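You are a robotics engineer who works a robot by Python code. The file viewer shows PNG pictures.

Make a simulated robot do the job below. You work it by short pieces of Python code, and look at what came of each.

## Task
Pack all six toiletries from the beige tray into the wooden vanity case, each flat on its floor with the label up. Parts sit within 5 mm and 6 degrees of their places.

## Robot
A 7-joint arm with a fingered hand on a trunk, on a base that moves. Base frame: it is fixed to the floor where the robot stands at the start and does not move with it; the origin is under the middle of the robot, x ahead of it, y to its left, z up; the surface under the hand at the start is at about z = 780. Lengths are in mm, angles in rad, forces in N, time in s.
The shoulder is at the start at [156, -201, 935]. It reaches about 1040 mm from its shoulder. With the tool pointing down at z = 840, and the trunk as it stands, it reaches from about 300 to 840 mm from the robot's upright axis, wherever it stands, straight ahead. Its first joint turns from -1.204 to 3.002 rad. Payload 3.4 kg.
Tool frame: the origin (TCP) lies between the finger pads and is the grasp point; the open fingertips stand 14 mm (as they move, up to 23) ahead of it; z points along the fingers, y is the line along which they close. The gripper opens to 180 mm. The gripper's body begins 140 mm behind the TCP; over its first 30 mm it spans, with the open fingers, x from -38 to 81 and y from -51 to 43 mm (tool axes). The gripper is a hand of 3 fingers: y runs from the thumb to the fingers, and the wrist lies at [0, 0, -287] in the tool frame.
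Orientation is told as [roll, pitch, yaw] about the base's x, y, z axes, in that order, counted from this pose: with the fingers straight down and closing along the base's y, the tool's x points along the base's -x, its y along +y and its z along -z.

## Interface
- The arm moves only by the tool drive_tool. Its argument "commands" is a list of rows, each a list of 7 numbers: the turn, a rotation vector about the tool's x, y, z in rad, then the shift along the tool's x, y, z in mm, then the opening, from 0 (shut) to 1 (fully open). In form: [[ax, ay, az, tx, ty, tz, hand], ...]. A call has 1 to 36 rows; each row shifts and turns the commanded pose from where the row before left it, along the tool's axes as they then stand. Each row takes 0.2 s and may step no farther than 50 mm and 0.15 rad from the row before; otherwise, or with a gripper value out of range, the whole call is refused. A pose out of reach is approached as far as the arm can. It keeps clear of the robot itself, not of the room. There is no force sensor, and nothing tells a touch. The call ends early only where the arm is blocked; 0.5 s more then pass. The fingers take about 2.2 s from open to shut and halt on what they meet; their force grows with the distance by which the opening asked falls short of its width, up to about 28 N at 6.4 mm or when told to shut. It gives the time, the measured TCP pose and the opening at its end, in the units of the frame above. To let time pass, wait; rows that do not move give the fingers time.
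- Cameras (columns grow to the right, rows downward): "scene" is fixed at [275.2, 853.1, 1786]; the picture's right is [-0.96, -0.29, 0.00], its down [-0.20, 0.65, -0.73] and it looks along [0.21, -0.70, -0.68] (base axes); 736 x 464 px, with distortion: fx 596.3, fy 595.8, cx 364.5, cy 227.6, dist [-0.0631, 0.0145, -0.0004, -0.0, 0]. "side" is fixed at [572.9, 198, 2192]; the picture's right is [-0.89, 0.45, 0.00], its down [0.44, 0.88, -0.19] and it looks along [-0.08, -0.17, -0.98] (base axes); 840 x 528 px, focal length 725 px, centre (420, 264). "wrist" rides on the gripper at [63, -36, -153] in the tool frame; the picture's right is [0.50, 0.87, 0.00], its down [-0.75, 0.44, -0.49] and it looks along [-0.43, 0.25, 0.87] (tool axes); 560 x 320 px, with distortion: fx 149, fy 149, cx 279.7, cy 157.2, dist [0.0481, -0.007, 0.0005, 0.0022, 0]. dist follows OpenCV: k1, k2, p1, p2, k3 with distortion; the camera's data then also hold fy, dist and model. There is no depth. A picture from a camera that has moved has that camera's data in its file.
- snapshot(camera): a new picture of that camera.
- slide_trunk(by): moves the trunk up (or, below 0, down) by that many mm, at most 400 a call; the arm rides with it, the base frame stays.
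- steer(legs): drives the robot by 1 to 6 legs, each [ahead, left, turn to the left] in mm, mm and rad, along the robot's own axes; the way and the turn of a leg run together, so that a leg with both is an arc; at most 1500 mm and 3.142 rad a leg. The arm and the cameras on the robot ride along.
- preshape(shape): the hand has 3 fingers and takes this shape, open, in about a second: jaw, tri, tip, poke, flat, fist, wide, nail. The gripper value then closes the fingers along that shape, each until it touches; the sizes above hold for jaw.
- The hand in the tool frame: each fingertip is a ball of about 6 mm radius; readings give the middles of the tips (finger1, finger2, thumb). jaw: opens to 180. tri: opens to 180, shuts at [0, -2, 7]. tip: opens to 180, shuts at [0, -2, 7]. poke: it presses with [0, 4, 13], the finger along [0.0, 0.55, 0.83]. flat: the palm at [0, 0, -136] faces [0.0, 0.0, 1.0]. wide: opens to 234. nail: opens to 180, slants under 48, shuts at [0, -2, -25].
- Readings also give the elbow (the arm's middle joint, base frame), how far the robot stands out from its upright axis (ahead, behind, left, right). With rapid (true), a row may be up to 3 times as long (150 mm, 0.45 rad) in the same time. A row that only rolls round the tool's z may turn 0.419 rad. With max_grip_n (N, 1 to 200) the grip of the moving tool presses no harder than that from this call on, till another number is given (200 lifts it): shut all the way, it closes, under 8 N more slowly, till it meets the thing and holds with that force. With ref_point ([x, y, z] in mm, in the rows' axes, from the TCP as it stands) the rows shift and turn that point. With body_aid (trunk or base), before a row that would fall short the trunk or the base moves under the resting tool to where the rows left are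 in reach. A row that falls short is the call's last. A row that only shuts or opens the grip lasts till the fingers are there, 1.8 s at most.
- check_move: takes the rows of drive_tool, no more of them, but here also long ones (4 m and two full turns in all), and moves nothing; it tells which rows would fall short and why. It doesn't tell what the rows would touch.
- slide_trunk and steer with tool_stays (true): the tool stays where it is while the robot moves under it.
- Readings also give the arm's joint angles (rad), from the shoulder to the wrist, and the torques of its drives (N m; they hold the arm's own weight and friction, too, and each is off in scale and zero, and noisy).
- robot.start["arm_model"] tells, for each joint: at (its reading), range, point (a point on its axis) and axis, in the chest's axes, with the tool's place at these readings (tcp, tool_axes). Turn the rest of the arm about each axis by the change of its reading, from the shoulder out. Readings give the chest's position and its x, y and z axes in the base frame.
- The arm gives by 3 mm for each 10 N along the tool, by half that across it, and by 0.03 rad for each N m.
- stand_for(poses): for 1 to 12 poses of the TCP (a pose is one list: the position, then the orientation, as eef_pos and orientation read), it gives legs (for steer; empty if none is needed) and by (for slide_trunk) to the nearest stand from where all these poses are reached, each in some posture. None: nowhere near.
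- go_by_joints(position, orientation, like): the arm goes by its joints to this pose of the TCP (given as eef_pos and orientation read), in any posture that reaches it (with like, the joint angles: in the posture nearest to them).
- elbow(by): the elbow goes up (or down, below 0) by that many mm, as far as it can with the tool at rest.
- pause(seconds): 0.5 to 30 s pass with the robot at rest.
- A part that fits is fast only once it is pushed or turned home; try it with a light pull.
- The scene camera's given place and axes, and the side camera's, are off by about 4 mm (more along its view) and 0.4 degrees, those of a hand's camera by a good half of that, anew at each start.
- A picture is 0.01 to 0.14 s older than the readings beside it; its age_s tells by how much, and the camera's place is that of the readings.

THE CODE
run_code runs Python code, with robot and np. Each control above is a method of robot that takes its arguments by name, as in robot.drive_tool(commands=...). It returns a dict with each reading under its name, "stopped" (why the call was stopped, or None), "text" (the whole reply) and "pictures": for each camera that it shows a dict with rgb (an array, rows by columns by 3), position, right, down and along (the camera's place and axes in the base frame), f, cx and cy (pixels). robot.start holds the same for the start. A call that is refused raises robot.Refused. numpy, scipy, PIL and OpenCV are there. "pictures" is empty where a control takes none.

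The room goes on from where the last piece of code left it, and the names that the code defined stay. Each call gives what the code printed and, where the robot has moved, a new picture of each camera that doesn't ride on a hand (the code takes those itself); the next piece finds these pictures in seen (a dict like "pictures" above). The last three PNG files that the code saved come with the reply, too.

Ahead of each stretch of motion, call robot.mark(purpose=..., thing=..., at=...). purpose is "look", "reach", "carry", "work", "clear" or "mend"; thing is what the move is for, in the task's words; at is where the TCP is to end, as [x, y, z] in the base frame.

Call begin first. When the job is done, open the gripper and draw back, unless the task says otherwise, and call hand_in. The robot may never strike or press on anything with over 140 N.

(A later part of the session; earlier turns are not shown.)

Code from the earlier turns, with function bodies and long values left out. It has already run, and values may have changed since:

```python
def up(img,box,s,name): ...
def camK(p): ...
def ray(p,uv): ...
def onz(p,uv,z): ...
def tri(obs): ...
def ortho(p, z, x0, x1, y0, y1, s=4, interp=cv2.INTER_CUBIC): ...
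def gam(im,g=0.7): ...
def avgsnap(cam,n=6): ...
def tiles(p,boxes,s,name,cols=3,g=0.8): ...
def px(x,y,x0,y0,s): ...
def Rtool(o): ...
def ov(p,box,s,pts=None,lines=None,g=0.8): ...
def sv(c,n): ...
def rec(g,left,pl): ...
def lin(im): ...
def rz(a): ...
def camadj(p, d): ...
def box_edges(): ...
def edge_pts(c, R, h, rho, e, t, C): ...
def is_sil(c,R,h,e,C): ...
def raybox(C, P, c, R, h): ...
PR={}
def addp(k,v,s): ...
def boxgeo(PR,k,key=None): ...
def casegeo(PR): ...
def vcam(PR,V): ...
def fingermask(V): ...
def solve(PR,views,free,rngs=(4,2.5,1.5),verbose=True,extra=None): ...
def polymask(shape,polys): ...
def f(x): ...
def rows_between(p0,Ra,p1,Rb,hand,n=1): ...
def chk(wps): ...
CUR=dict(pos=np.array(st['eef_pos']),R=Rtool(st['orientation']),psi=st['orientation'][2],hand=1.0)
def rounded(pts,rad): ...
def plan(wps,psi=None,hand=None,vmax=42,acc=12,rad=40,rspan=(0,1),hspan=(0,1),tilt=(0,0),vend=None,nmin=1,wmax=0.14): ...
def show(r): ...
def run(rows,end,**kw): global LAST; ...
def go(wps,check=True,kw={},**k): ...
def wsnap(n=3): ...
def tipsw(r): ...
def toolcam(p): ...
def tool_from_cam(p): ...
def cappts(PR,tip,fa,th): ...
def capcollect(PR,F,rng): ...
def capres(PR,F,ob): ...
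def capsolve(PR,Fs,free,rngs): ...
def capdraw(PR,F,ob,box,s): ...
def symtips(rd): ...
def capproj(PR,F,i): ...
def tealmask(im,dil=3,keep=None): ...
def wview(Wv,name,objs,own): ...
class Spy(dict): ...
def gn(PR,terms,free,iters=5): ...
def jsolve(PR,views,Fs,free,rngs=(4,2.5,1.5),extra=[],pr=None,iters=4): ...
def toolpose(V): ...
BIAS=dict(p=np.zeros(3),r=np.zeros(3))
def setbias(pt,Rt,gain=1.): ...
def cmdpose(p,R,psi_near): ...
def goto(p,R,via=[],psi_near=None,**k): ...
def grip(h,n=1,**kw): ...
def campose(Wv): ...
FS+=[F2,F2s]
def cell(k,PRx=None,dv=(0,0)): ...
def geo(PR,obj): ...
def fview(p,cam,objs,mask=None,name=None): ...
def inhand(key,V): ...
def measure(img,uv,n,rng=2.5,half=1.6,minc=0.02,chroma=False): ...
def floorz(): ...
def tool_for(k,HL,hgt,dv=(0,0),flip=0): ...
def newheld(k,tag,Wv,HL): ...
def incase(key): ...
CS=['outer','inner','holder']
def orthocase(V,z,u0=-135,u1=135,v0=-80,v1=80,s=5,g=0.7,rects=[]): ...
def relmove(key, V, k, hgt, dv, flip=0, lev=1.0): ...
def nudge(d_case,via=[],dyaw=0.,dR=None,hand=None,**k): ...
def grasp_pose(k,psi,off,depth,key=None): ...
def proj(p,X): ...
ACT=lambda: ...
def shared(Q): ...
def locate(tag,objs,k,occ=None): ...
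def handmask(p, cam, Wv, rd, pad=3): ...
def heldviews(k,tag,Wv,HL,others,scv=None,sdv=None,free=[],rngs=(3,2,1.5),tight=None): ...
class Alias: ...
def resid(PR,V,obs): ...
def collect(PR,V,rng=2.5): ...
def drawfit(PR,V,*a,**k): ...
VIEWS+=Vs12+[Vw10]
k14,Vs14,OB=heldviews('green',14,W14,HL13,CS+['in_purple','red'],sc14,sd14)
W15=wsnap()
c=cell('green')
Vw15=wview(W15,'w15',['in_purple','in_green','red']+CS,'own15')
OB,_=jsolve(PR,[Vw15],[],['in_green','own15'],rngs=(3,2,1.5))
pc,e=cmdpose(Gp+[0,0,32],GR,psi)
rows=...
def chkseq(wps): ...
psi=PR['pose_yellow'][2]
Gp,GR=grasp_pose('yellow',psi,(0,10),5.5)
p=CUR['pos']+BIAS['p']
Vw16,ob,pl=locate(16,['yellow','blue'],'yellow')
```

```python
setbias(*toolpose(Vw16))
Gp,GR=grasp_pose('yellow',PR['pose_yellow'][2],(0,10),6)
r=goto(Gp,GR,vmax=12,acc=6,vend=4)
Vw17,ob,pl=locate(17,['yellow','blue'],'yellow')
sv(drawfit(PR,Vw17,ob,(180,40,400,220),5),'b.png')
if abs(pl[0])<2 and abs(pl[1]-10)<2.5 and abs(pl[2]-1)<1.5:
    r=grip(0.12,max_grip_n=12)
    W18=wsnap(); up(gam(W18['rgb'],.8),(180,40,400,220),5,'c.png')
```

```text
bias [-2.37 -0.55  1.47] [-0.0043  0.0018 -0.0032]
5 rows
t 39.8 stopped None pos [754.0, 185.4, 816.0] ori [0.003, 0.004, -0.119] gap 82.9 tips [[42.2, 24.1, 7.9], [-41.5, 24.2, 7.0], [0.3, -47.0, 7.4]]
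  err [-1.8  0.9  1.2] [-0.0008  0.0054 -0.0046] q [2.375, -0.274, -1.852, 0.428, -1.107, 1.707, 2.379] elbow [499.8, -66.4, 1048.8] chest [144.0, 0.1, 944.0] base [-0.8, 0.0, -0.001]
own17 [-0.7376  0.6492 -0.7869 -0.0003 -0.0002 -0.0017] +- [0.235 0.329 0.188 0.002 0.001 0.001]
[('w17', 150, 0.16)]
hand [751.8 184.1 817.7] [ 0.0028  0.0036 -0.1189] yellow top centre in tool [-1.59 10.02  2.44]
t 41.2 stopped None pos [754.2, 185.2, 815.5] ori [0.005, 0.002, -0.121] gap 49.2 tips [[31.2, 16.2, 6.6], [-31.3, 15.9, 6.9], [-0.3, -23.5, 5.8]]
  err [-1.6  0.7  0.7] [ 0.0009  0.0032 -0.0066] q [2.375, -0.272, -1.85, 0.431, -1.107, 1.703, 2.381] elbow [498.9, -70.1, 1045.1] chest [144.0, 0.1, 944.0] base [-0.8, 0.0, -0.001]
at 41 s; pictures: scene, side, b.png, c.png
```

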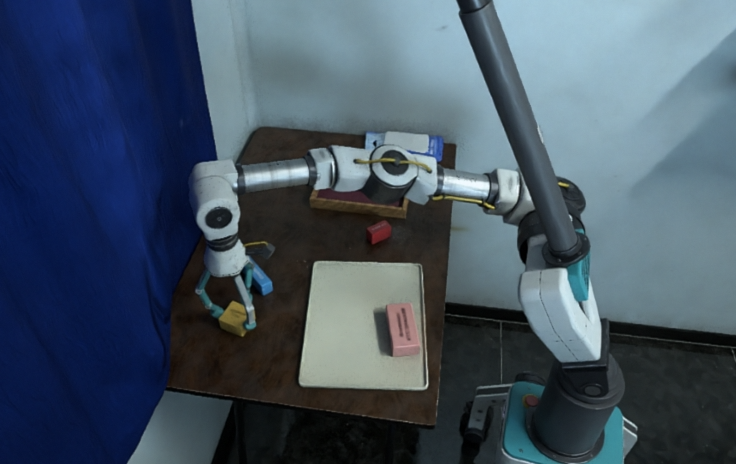

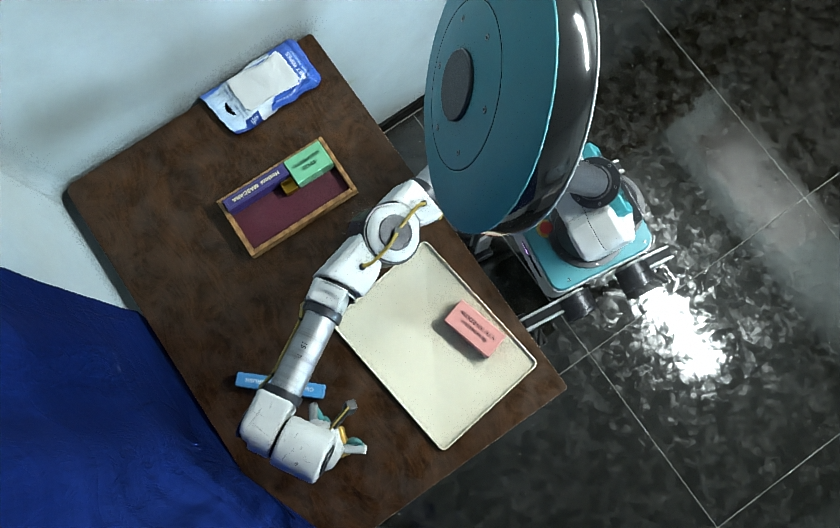

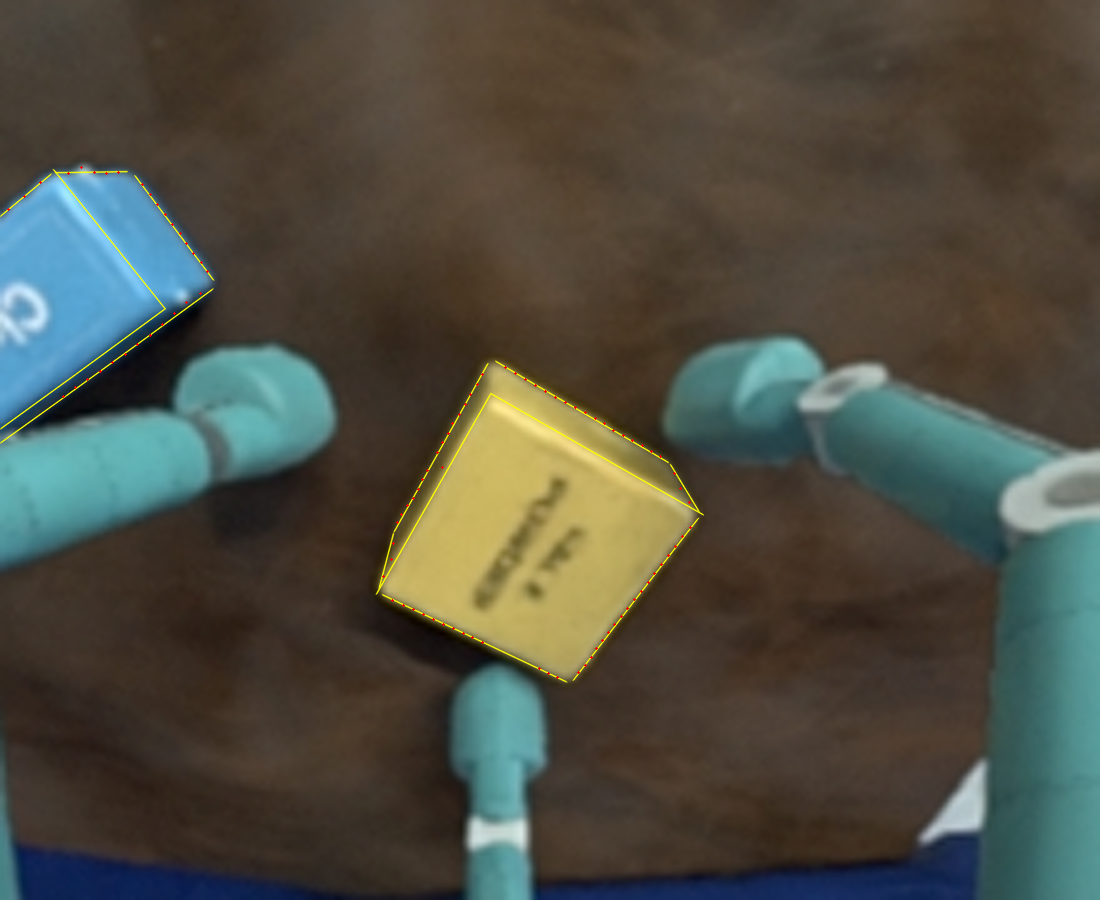

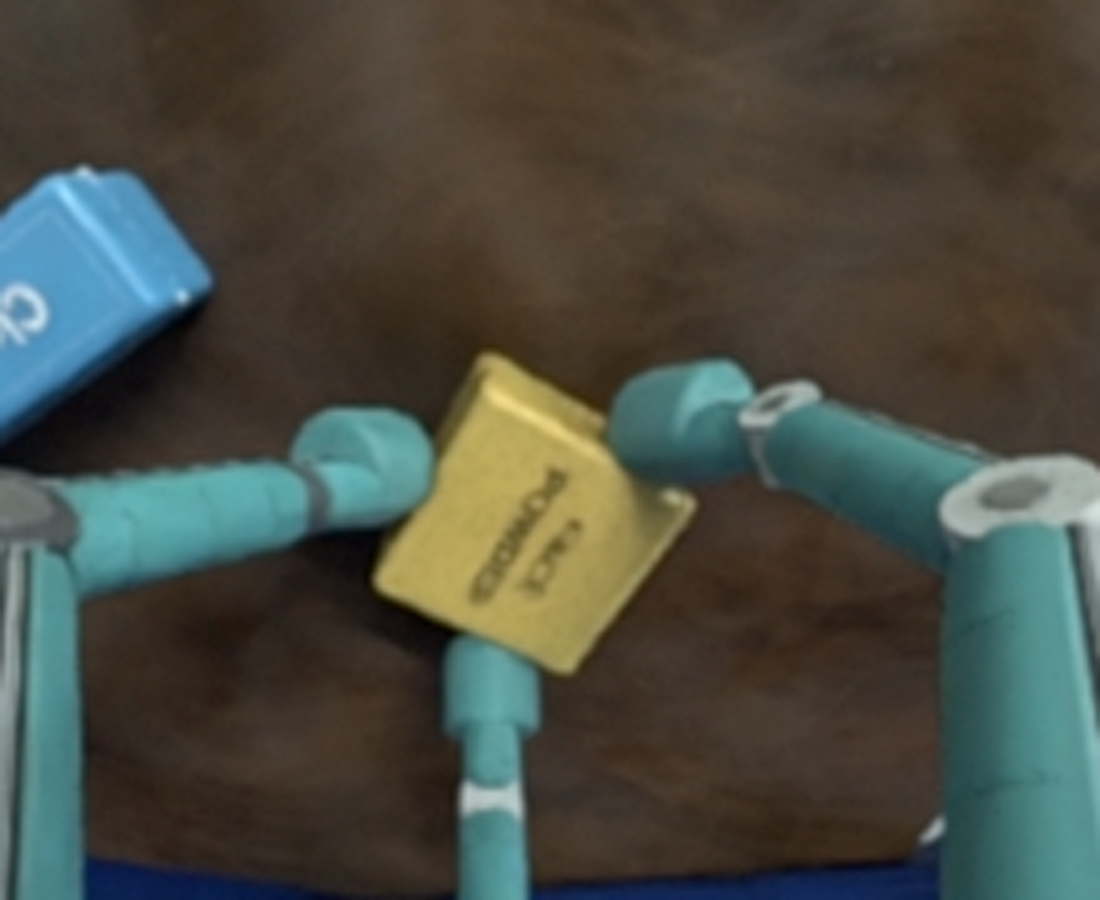

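```python
HLy=(np.array([0,8.7,2.0]),Rtool([0,0,0]).T)
pT,RT=tool_for('yellow',HLy,41,dv=(0,0.2),flip=np.pi); print(pT)
robot.mark(purpose='carry',thing='face powder (yellow box)',at=[float(pT[0]),float(pT[1]),float(pT[2]-41)])
BIAS['p']=np.array([-3.5,0.,1.0]);BIAS['r']=np.array([0.003,0.004,-0.004]); p=CUR['pos']+BIAS['p']
r=goto(pT,RT,via=[p+[-8,-5,70],pT+[8,16,28]],psi_near=3.26,rad=[40,26],rspan=(0.03,0.97),vmax=34,acc=7,vend=5,wmax=0.148)
W19=wsnap(); campose(W19); sc19=avgsnap('scene',3); sd19=avgsnap('side',3)
IN=['in_purple','in_green']
k19,Vs19,OB=heldviews('yellow',19,W19,HLy,CS+IN+['red'],sc19,sd19,rngs=(4,3,2,1.5))
HL19=inhand(k19,Vs19[0]); incase(k19)
sv(drawfit(PR,Vs19[0],OB[0],(170,0,430,220),5),'c.png'); sv(drawfit(PR,Vs19[1],OB[1],(300,145,430,235),9),'a.png'); sv(drawfit(PR,Vs19[2],OB[2],(210,125,380,265),7),'b.png')
```

```text
[ 539.73259879 -257.02833265  868.6161778 ]
34 rows
t 49.3 stopped None pos [541.0, -257.2, 870.0] ori [0.0, -0.002, -3.02] gap 46.8 tips [[31.6, 17.3, 7.0], [-31.3, 15.9, 6.9], [0.0, -22.7, 6.0]]
  err [-2.2 -0.2  2.4] [ 0.0028  0.006  -0.0068] q [2.585, 1.073, -1.592, 1.859, -1.201, 1.911, -0.846] elbow [343.7, -524.3, 1032.2] chest [147.6, -4.2, 935.9] base [-0.8, 0.0, -0.001]
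cam-derived [ 540.3 -256.5  870.1] [-0.0017 -0.0008 -3.019 ] minus cmd [-3.   0.5  2.5] [ 0.0046  0.005  -0.0057]
held_yellow#19 [ 541.4599 -266.6474  866.8444   -0.0357   -0.0034   -3.0127] +- [0.218 0.403 0.387 0.015 0.009 0.006]
own19 [ 1.0339 -0.6786  1.4106 -0.0003 -0.0019  0.0004] +- [0.348 0.319 0.18  0.001 0.001 0.001]
[('w19', 270, 0.21), ('scene', 207, 0.18), ('side', 259, 0.24)]
top centre in tool [-0.27  9.5   1.68] world roll,pitch,yaw [-0.0357 -0.0034 -3.0127]
held_yellow#19 bottom centre [-83.28  28.21  41.25] top centre [-83.16  27.04  74.22] yaw 0.0046 | u -110.5 -56.0 v 1.0 55.5 z [42.1 40.2 42.3 40.4] | walls 112.9 57.2
at 49 s; pictures: scene, side, c.png, a.png, b.png
```

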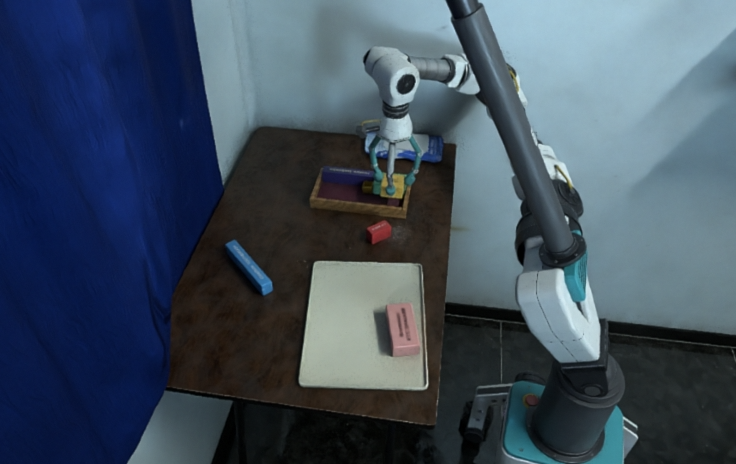

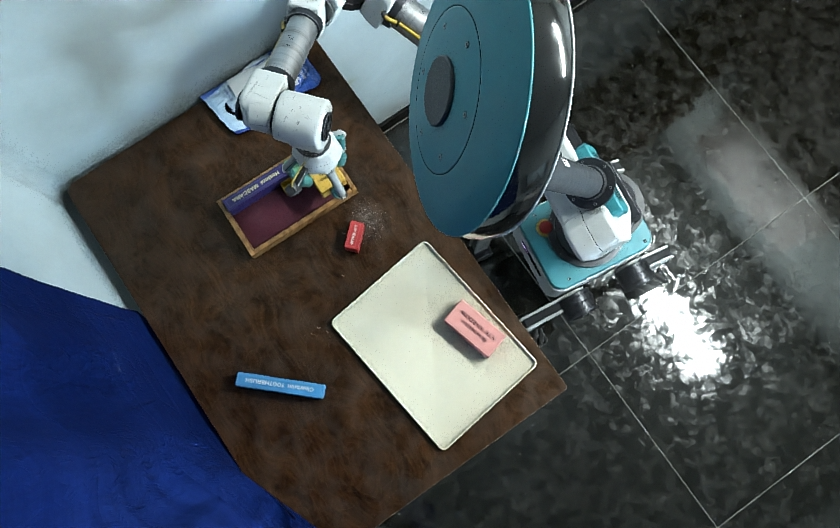

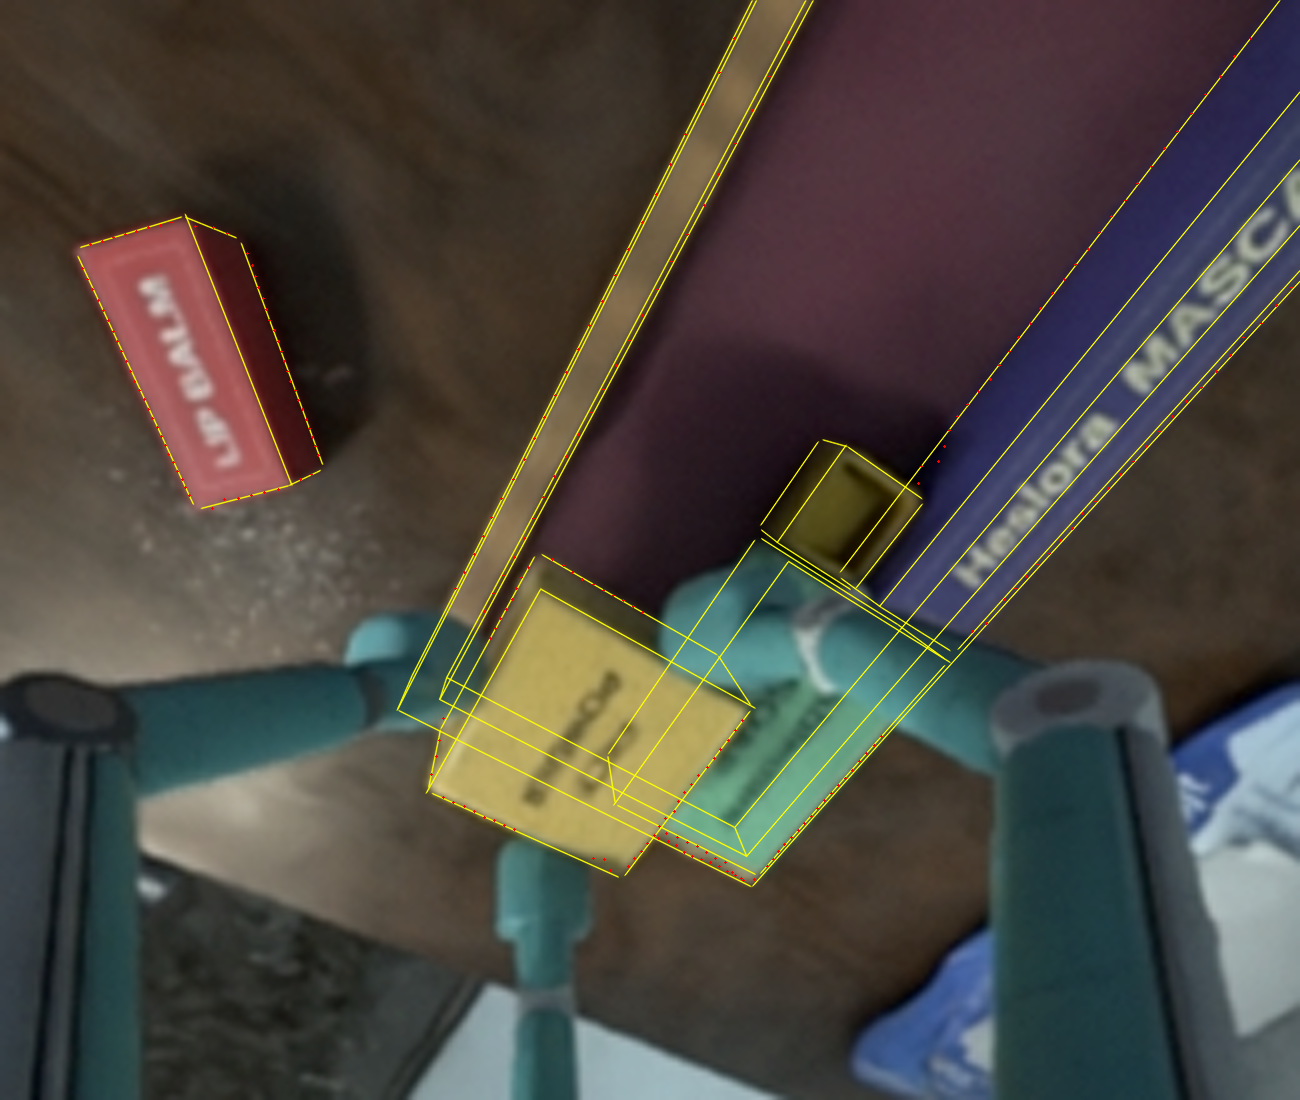

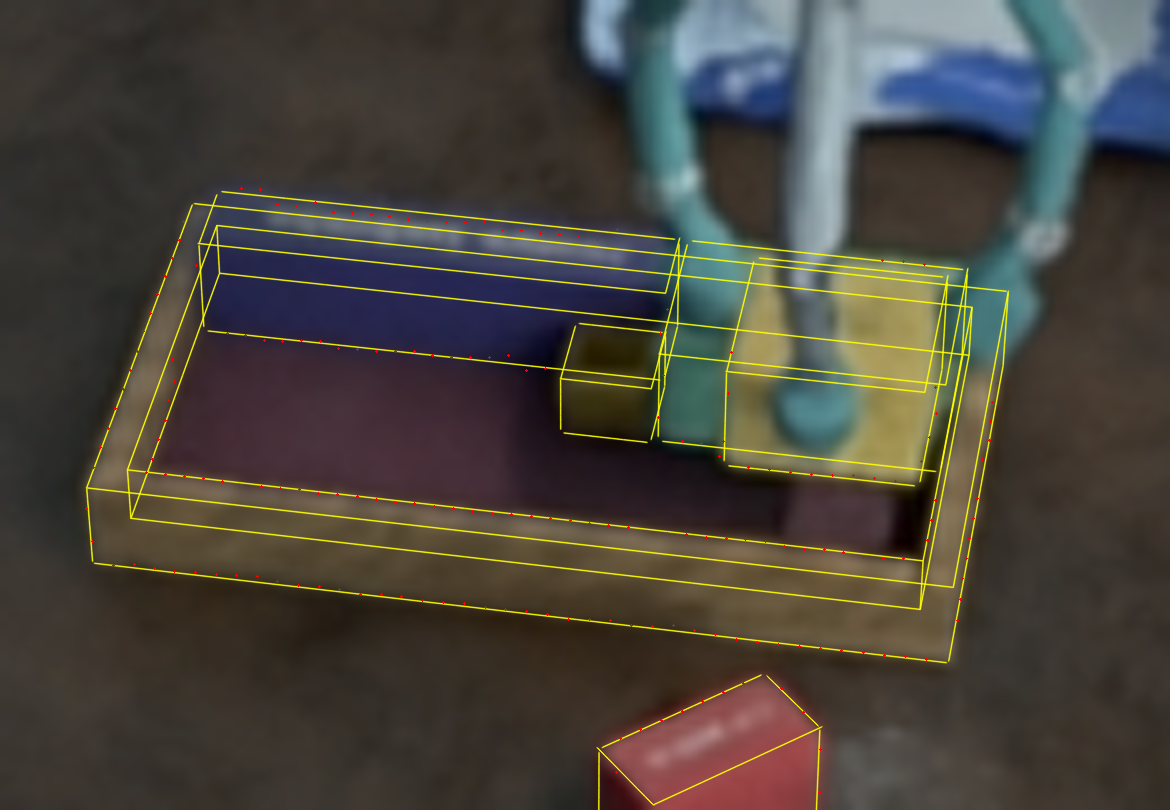

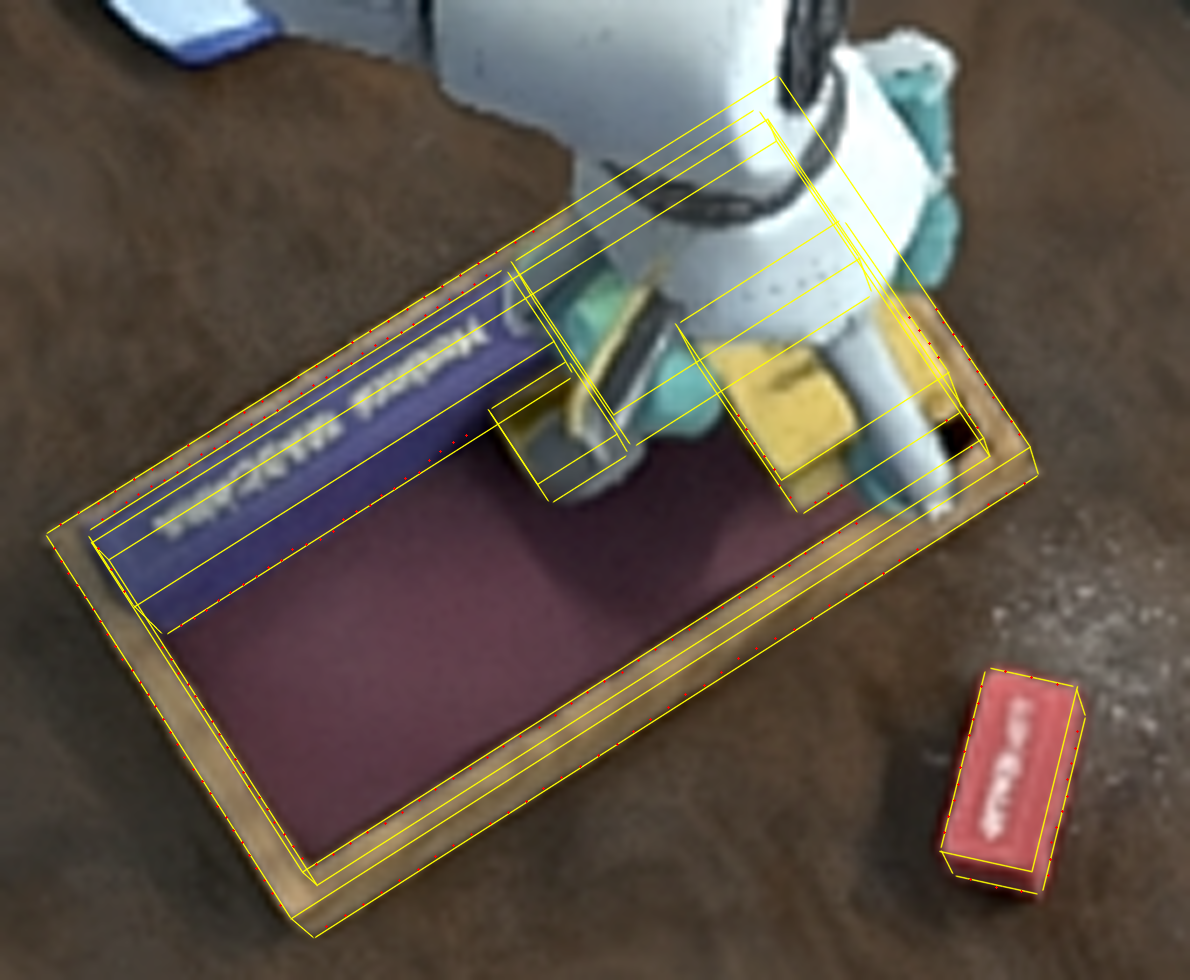

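```python
VIEWS+=Vs19+[Vw15,Vw16]
OB,OF=jsolve(PR,VIEWS,FS,ACT(),rngs=(1.5,1.5),extra=[shared],iters=3,pr=['cam_wrist','zt','unit','pose_case','size_case','in_purple','in_green',k19,'own19'])
HL19=inhand(k19,Vs19[0]); incase(k19); incase('in_green'); incase('in_purple')
Rc=rz(PR['pose_case'][2])
pT,RT=relmove(k19,Vs19[0],'yellow',22,(0.2,-0.1),flip=np.pi,lev=0.75)
r=goto(pT,RT,via=[pT+[0,0,13]],vmax=7,acc=3,vend=3,rad=4,rspan=(0,0.5))
W20=wsnap(); campose(W20); sc20=avgsnap('scene',3); sd20=avgsnap('side',3)
k20,Vs20,OB=heldviews('yellow',20,W20,HL19,CS+IN+['red'],sc20,sd20)
HL20=inhand(k20,Vs20[0]); incase(k20)
sv(drawfit(PR,Vs20[0],OB[0],(200,60,400,210),6),'c.png')
```

```text
cam_wrist [-1.4814 -0.2415  3.9312 -0.0013  0.0087  0.0016] +- [0.169 0.352 0.581 0.001 0.001 0.001]
zt [782.2664] +- [0.714]
unit [27.9067  1.5082 33.1718] +- [0.037 0.092 0.169]
pose_case [ 627.4839 -283.0698    0.1251] +- [0.309 0.327 0.001]
size_case [245.149  133.7183  28.4958   9.5352  10.5376] +- [0.246 0.163 0.18  0.082 0.172]
in_purple [ 674.7899 -319.848     0.1269] +- [0.344 0.353 0.002]
in_green [ 561.0799 -320.7696    0.1266] +- [0.358 0.363 0.004]
held_yellow#19 [ 541.5587 -266.8747  866.8266   -0.0388   -0.       -3.01  ] +- [0.366 0.509 0.804 0.015 0.009 0.006]
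own19 [ 1.0844 -0.5148  1.0201  0.0003 -0.0009 -0.0018] +- [0.443 0.416 0.344 0.002 0.002 0.001]
[('scene', 502, 0.14), ('side', 566, 0.18), ('w0', 310, 0.13), ('w1', 312, 0.11), ('w2', 169, 0.3), ('w4', 155, 0.08), ('scene', 42, 0.14), ('w5', 296, 0.21), ('scene', 193, 0.15), ('side', 238, 0.2), ('w8', 246, 0.22), ('w9', 241, 0.09), ('scene', 229, 0.17), ('w12', 325, 0.15), ('scene', 213, 0.16), ('side', 278, 0.21), ('w10', 282, 0.12), ('w19', 258, 0.2), ('scene', 208, 0.16), ('side', 260, 0.2), ('w15', 339, 0.12), ('w16', 126, 0.14)]
top centre in tool [-0.44  9.65  2.07] world roll,pitch,yaw [-0.0388 -0.     -3.01  ]
held_yellow#19 bottom centre [-83.24  28.08  40.88] top centre [-83.23  26.79  74.02] yaw 0.0065 | u -110.5 -55.9 v 0.8 55.4 z [41.9 39.8 41.9 39.8] | walls 113.0 57.3
in_green bottom centre [-70.59 -29.12   0.  ] top centre [-70.59 -29.12  33.14] yaw 0.0015 | u -111.7 -29.4 v -56.3 -1.9 z [0. 0. 0. 0.] | walls 113.0 57.3
in_purple bottom centre [ 42.35 -42.39   0.  ] top centre [ 42.35 -42.39  33.38] yaw 0.0018 | u -26.7 111.4 v -55.7 -29.1 z [0. 0. 0. 0.] | walls 113.0 57.3
bias [-2.43 -0.22  1.31] [ 0.0061  0.0058 -0.0047]
5 rows
t 50.7 stopped None pos [541.8, -255.8, 850.8] ori [0.03, 0.004, -3.017] gap 46.8 tips [[31.6, 17.3, 7.0], [-31.3, 15.9, 6.9], [0.0, -22.7, 6.0]]
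  err [-1.1  0.2  2.3] [0.0025 0.0002 0.0027] q [2.559, 1.073, -1.599, 1.901, -1.239, 1.892, -0.824] elbow [344.5, -524.5, 1028.5] chest [147.6, -4.2, 935.9] base [-0.8, 0.0, -0.001]
cam-derived [ 540.4 -254.4  851.6] [ 0.0297  0.0025 -3.0191] minus cmd [-2.5  1.6  3.1] [0.0027 0.0017 0.0007]
held_yellow#20 [ 541.4602 -264.3085  848.5863    0.032     0.0199   -3.0002] +- [0.261 0.357 0.307 0.013 0.01  0.006]
own20 [ 1.2754 -0.7874  1.8328 -0.0002 -0.0009 -0.0043] +- [0.318 0.266 0.151 0.001 0.001 0.001]
[('w20', 266, 0.21), ('scene', 203, 0.17), ('side', 254, 0.18)]
top centre in tool [-0.47  8.81  1.31] world roll,pitch,yaw [ 0.032   0.0199 -3.0002]
held_yellow#20 bottom centre [-82.33  28.3   22.64] top centre [-83.01  29.35  55.78] yaw 0.0163 | u -109.9 -54.8 v 0.7 55.9 z [22.3 24.  21.2 23. ] | walls 113.0 57.3
at 51 s; pictures: scene, side, c.png
```

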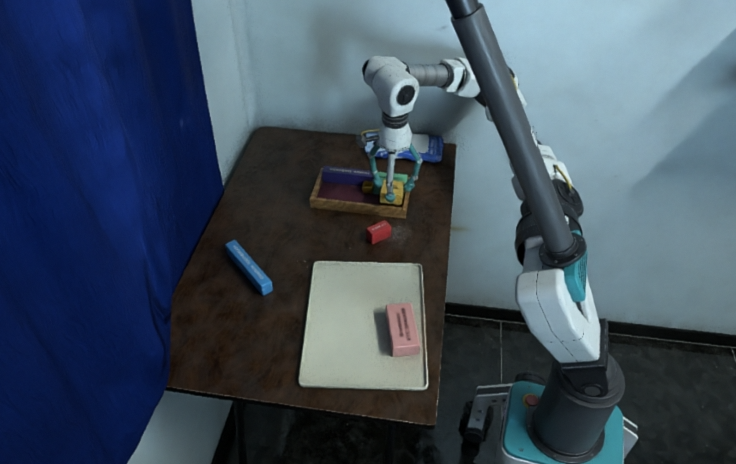

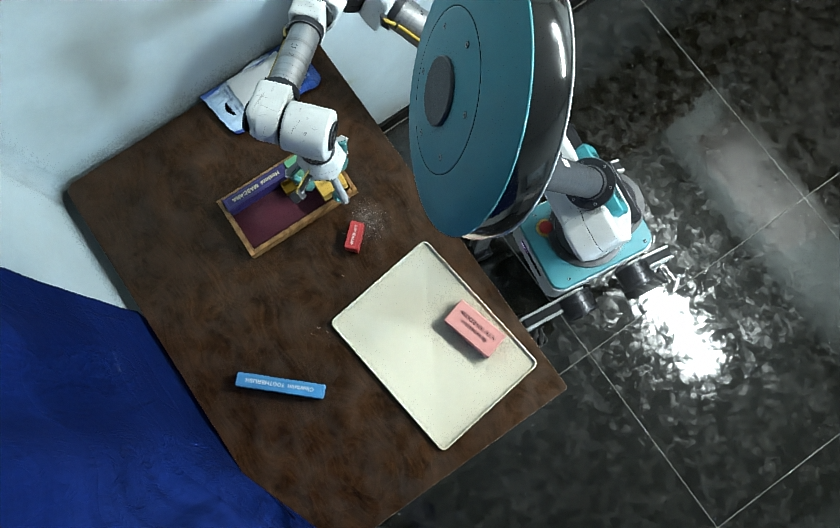

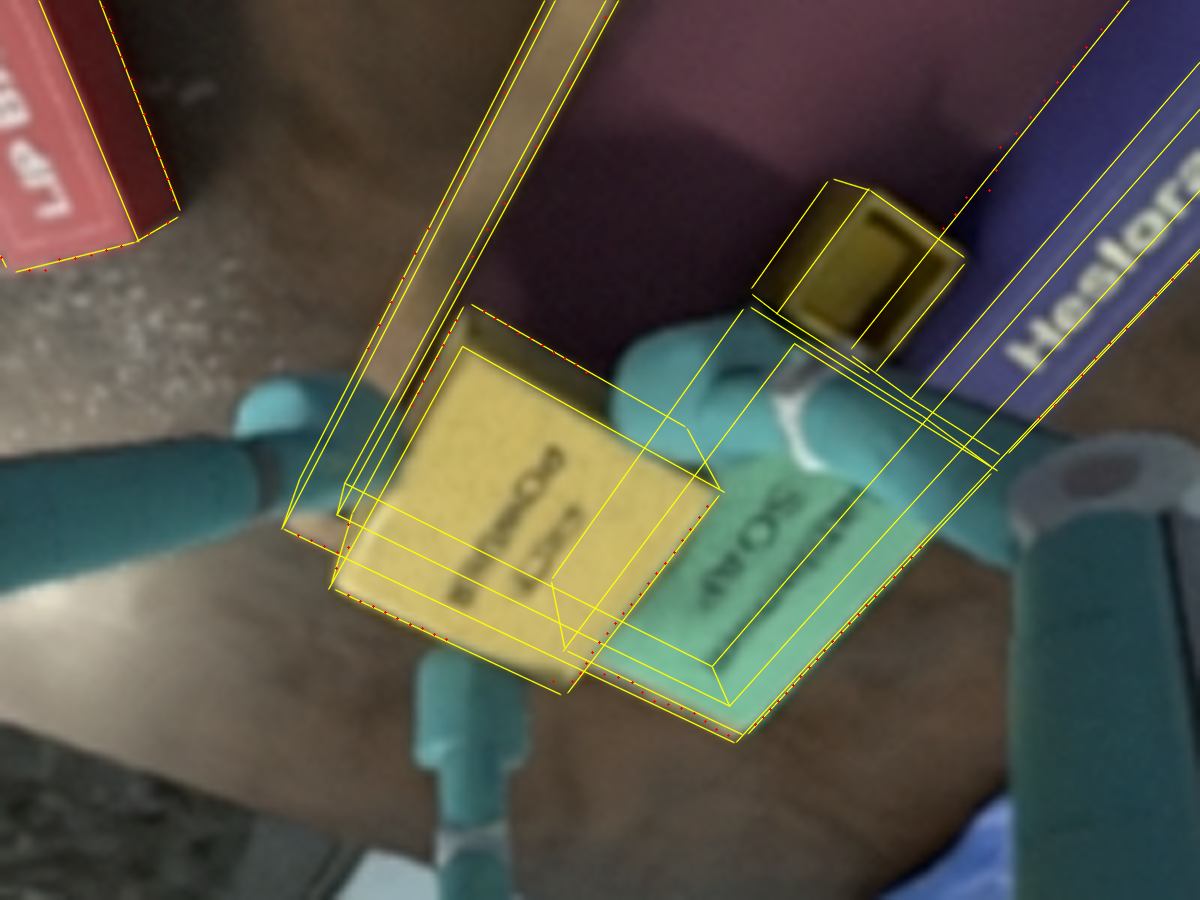

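```python
r=nudge([-2.0,-0.1,-21.7],via=[[-0.5,-0.5,-8]],dyaw=-0.008,dR=Rc@[0.016,0,0],vmax=7,acc=4,vend=2.5,rad=4,rspan=(0,0.5))
W21=wsnap(); campose(W21); sc21=avgsnap('scene',3); sd21=avgsnap('side',3)
k21,Vs21,OB=heldviews('yellow',21,W21,HL20,CS+IN+['red'],sc21,sd21,tight=0.01)
HL21=inhand(k21,Vs21[0]); incase(k21)
up(gam(W21['rgb'],.7),(200,60,400,210),6,'c.png');  up(gam(sc21['rgb'],.7),(300,145,430,235),9,'a.png')
```

```text
5 rows
t 51.9 stopped None pos [538.7, -255.4, 828.6] ori [0.016, 0.002, -3.027] gap 46.8 tips [[31.3, 16.1, 6.6], [-30.6, 17.2, 6.5], [0.0, -22.7, 6.0]]
  err [-2.2  0.9  1.8] [0.0003 0.0017 0.0008] q [2.524, 1.101, -1.604, 1.934, -1.258, 1.855, -0.813] elbow [344.7, -530.1, 1017.7] chest [147.7, -4.2, 935.9] base [-0.8, 0.0, -0.001]
cam-derived [ 537.1 -256.8  829.4] [ 0.0185  0.0025 -3.0284] minus cmd [-3.8 -0.4  2.7] [-0.002   0.001  -0.0006]
held_yellow#21 [ 539.2229 -264.7673  827.484     0.0148    0.0216   -3.0001] +- [0.234 0.313 0.43  0.009 0.008 0.008]
own21 [ 0.3751 -1.6834 -0.6093  0.     -0.001  -0.0035] +- [0.28  0.227 0.13  0.001 0.001 0.001]
[('w21', 267, 0.22), ('scene', 180, 0.19), ('side', 250, 0.19)]
top centre in tool [-0.45  8.89  1.79] world roll,pitch,yaw [ 0.0148  0.0216 -3.0001]
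held_yellow#21 bottom centre [-84.56  28.7    1.53] top centre [-85.29  29.17  34.68] yaw 0.0164 | u -112.1 -57.0 v 1.1 56.3 z [1.7 2.5 0.5 1.3] | walls 113.0 57.3
at 52 s; pictures: scene, side, c.png, a.png
```

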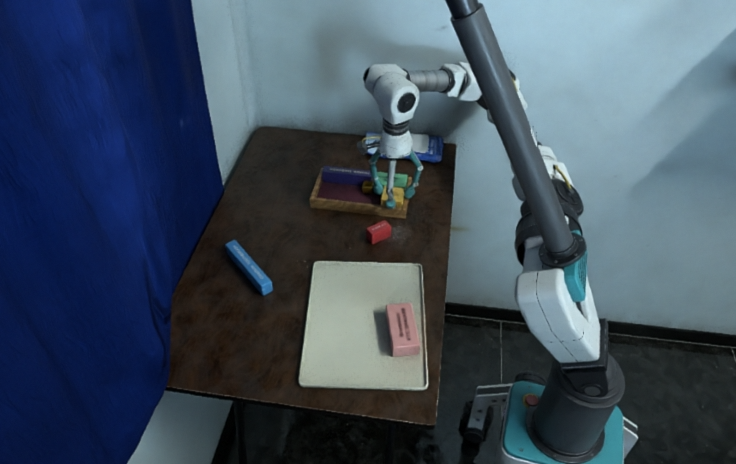

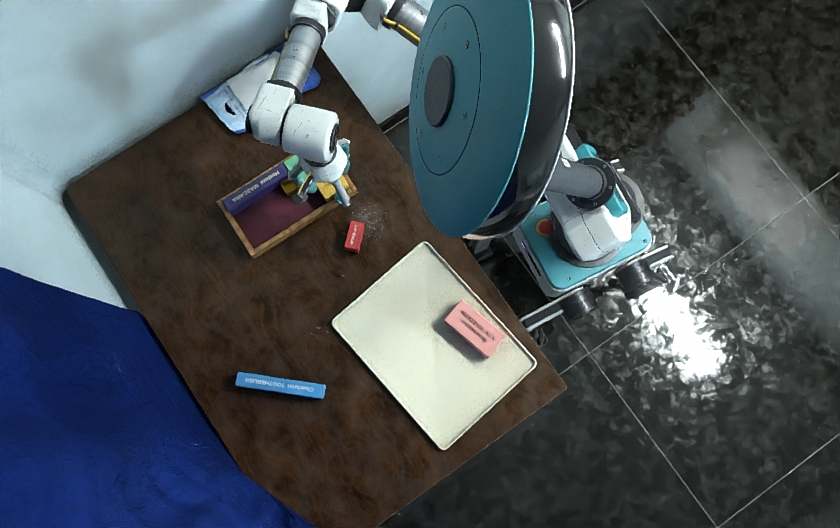

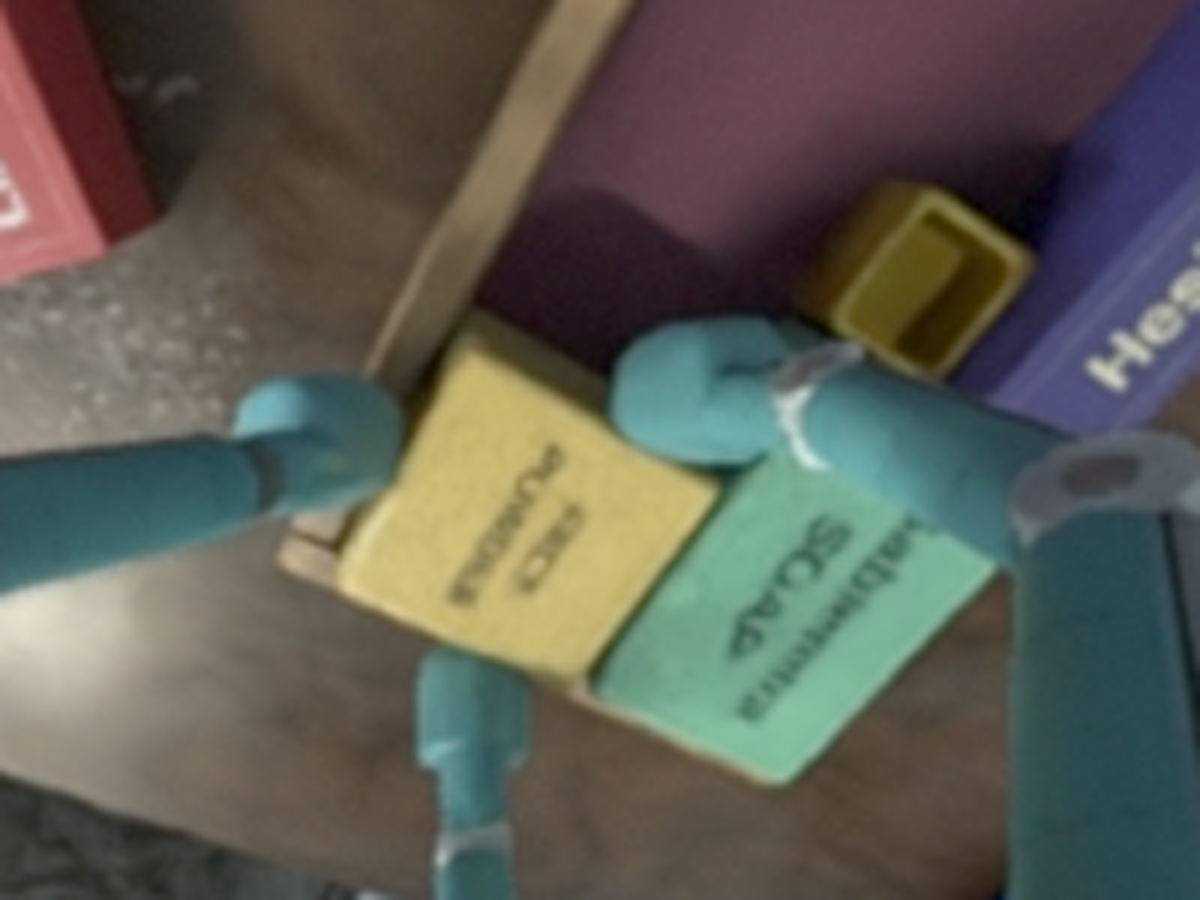

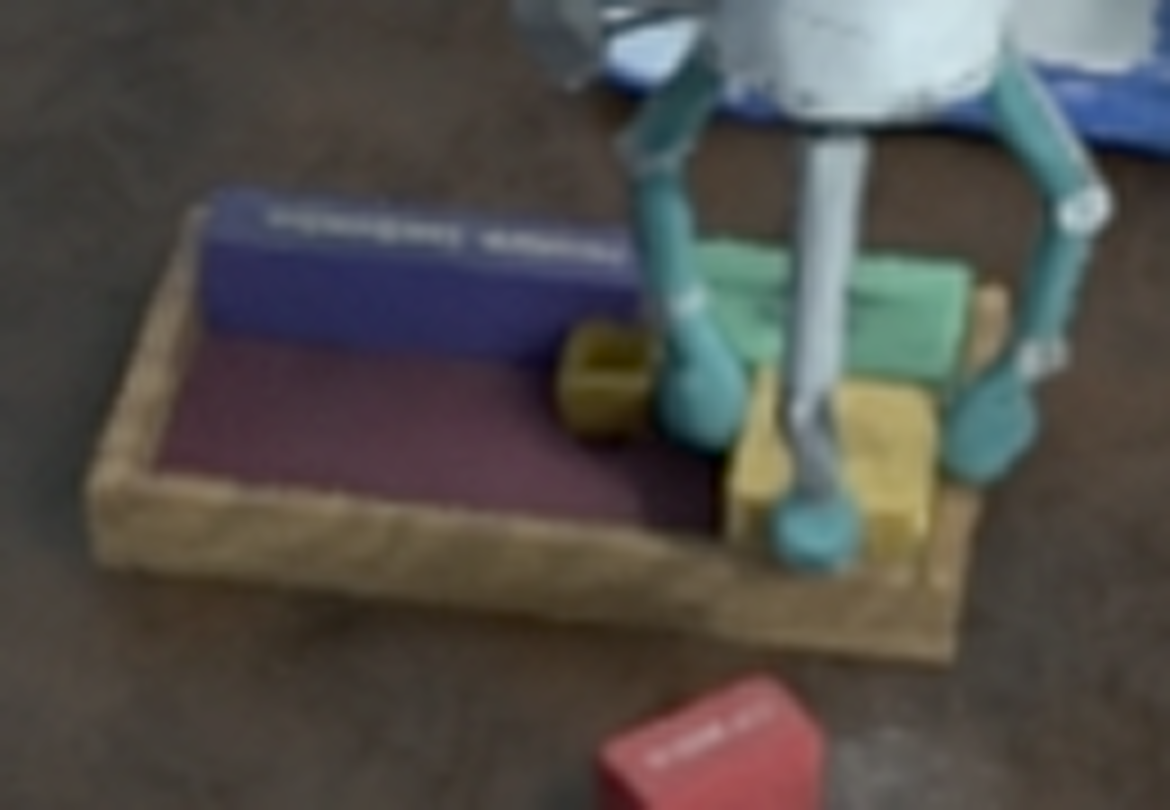

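```python
setbias(*toolpose(Vs21[0])); p=CUR['pos']+BIAS['p']
robot.mark(purpose='clear',thing='face powder (yellow box)',at=[float(p[0]),float(p[1]),float(p[2]+40)])
r=grip(0.39)
W22=wsnap()
c=cell('yellow'); addp('in_yellow',[c[0]-1,c[1]+0.7,PR['pose_case'][2]+np.pi],[5,5,.1]); IN=['in_purple','in_green','in_yellow']
Vw22=wview(W22,'w22',IN+['red']+CS,'own22'); Vw22['skip']=['holder']
OB,_=jsolve(PR,[Vw22],[],['in_yellow','own22'],rngs=(3,2,1.5)); incase('in_yellow')
sv(drawfit(PR,Vw22,OB[0],(200,60,400,210),5),'b.png')
T=np.array(r['fingertips'])
if min(T[0,0],-T[1,0])>33.5:
    psi=PR['pose_blue'][2]+np.pi
    Gp,GR=grasp_pose('blue',psi,(0,-8),6); print(Gp)
    robot.mark(purpose='reach',thing='toothbrush',at=[float(a) for a in Gp])
    BIAS['p']=np.array([-2.3,0.3,1.5]);BIAS['r']=np.array([0.001,0.003,0]); p=CUR['pos']+BIAS['p']
    r=goto(Gp+[0,0,28],GR,via=[p+[0,0,56],Gp+[-25,-30,58]],psi_near=psi,rad=[30,40],rspan=(0.12,0.85),vmax=42,acc=9,vend=6)
    Vw23,ob,pl=locate(23,['blue'],'blue')
    sv(drawfit(PR,Vw23,ob,(140,0,440,240),4),'c.png')
```

```text
bias [-2.27  0.48  2.35] [0.     0.0025 0.0019]
t 53.4 stopped None pos [539.3, -255.8, 829.1] ori [0.016, 0.001, -3.029] gap 69.6 tips [[35.2, 21.1, 6.2], [-35.5, 21.2, 6.4], [-0.4, -41.6, 7.7]]
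  err [-1.6  0.5  2.3] [ 0.0002  0.0027 -0.0012] q [2.524, 1.101, -1.604, 1.934, -1.257, 1.857, -0.812] elbow [341.2, -529.2, 1019.2] chest [147.5, -4.2, 936.0] base [-0.8, 0.0, -0.001]
in_yellow [ 539.7489 -265.459     3.2781] +- [0.165 0.177 0.007]
own22 [ 0.8088 -1.0999  1.8605 -0.0006 -0.0009 -0.0041] +- [0.288 0.222 0.129 0.001 0.001 0.001]
[('w22', 285, 0.22)]
in_yellow bottom centre [-84.85  28.42   0.  ] top centre [-84.85  28.42  33.17] yaw 0.0114 | u -112.3 -57.4 v 1.0 55.9 z [0. 0. 0. 0.] | walls 113.0 57.3
[790.06779851  42.19000892 816.20210331]
16 rows
t 57.0 stopped None pos [792.5, 41.1, 843.0] ori [-0.002, -0.003, 2.53] gap 69.6 tips [[35.2, 21.1, 6.2], [-35.5, 21.2, 6.4], [-0.4, -41.6, 7.7]]
  err [ 0.1 -0.8  0.3] [0.0044 0.0043 0.0008] q [2.412, 0.044, -1.758, 0.656, -1.22, 1.747, -0.346] elbow [520.9, -184.1, 1060.0] chest [146.5, -1.2, 940.2] base [-0.8, 0.0, -0.001]
own23 [ 0.1327  0.1609 -1.2853  0.0002 -0.0008  0.0005] +- [0.377 0.4   0.25  0.002 0.002 0.002]
[('w23', 97, 0.55)]
hand [790.5  41.2 845.4] [-0.0005 -0.0023  2.5276] blue top centre in tool [-0.88 -8.53 30.23]
at 57 s; pictures: scene, side, b.png, c.png
```

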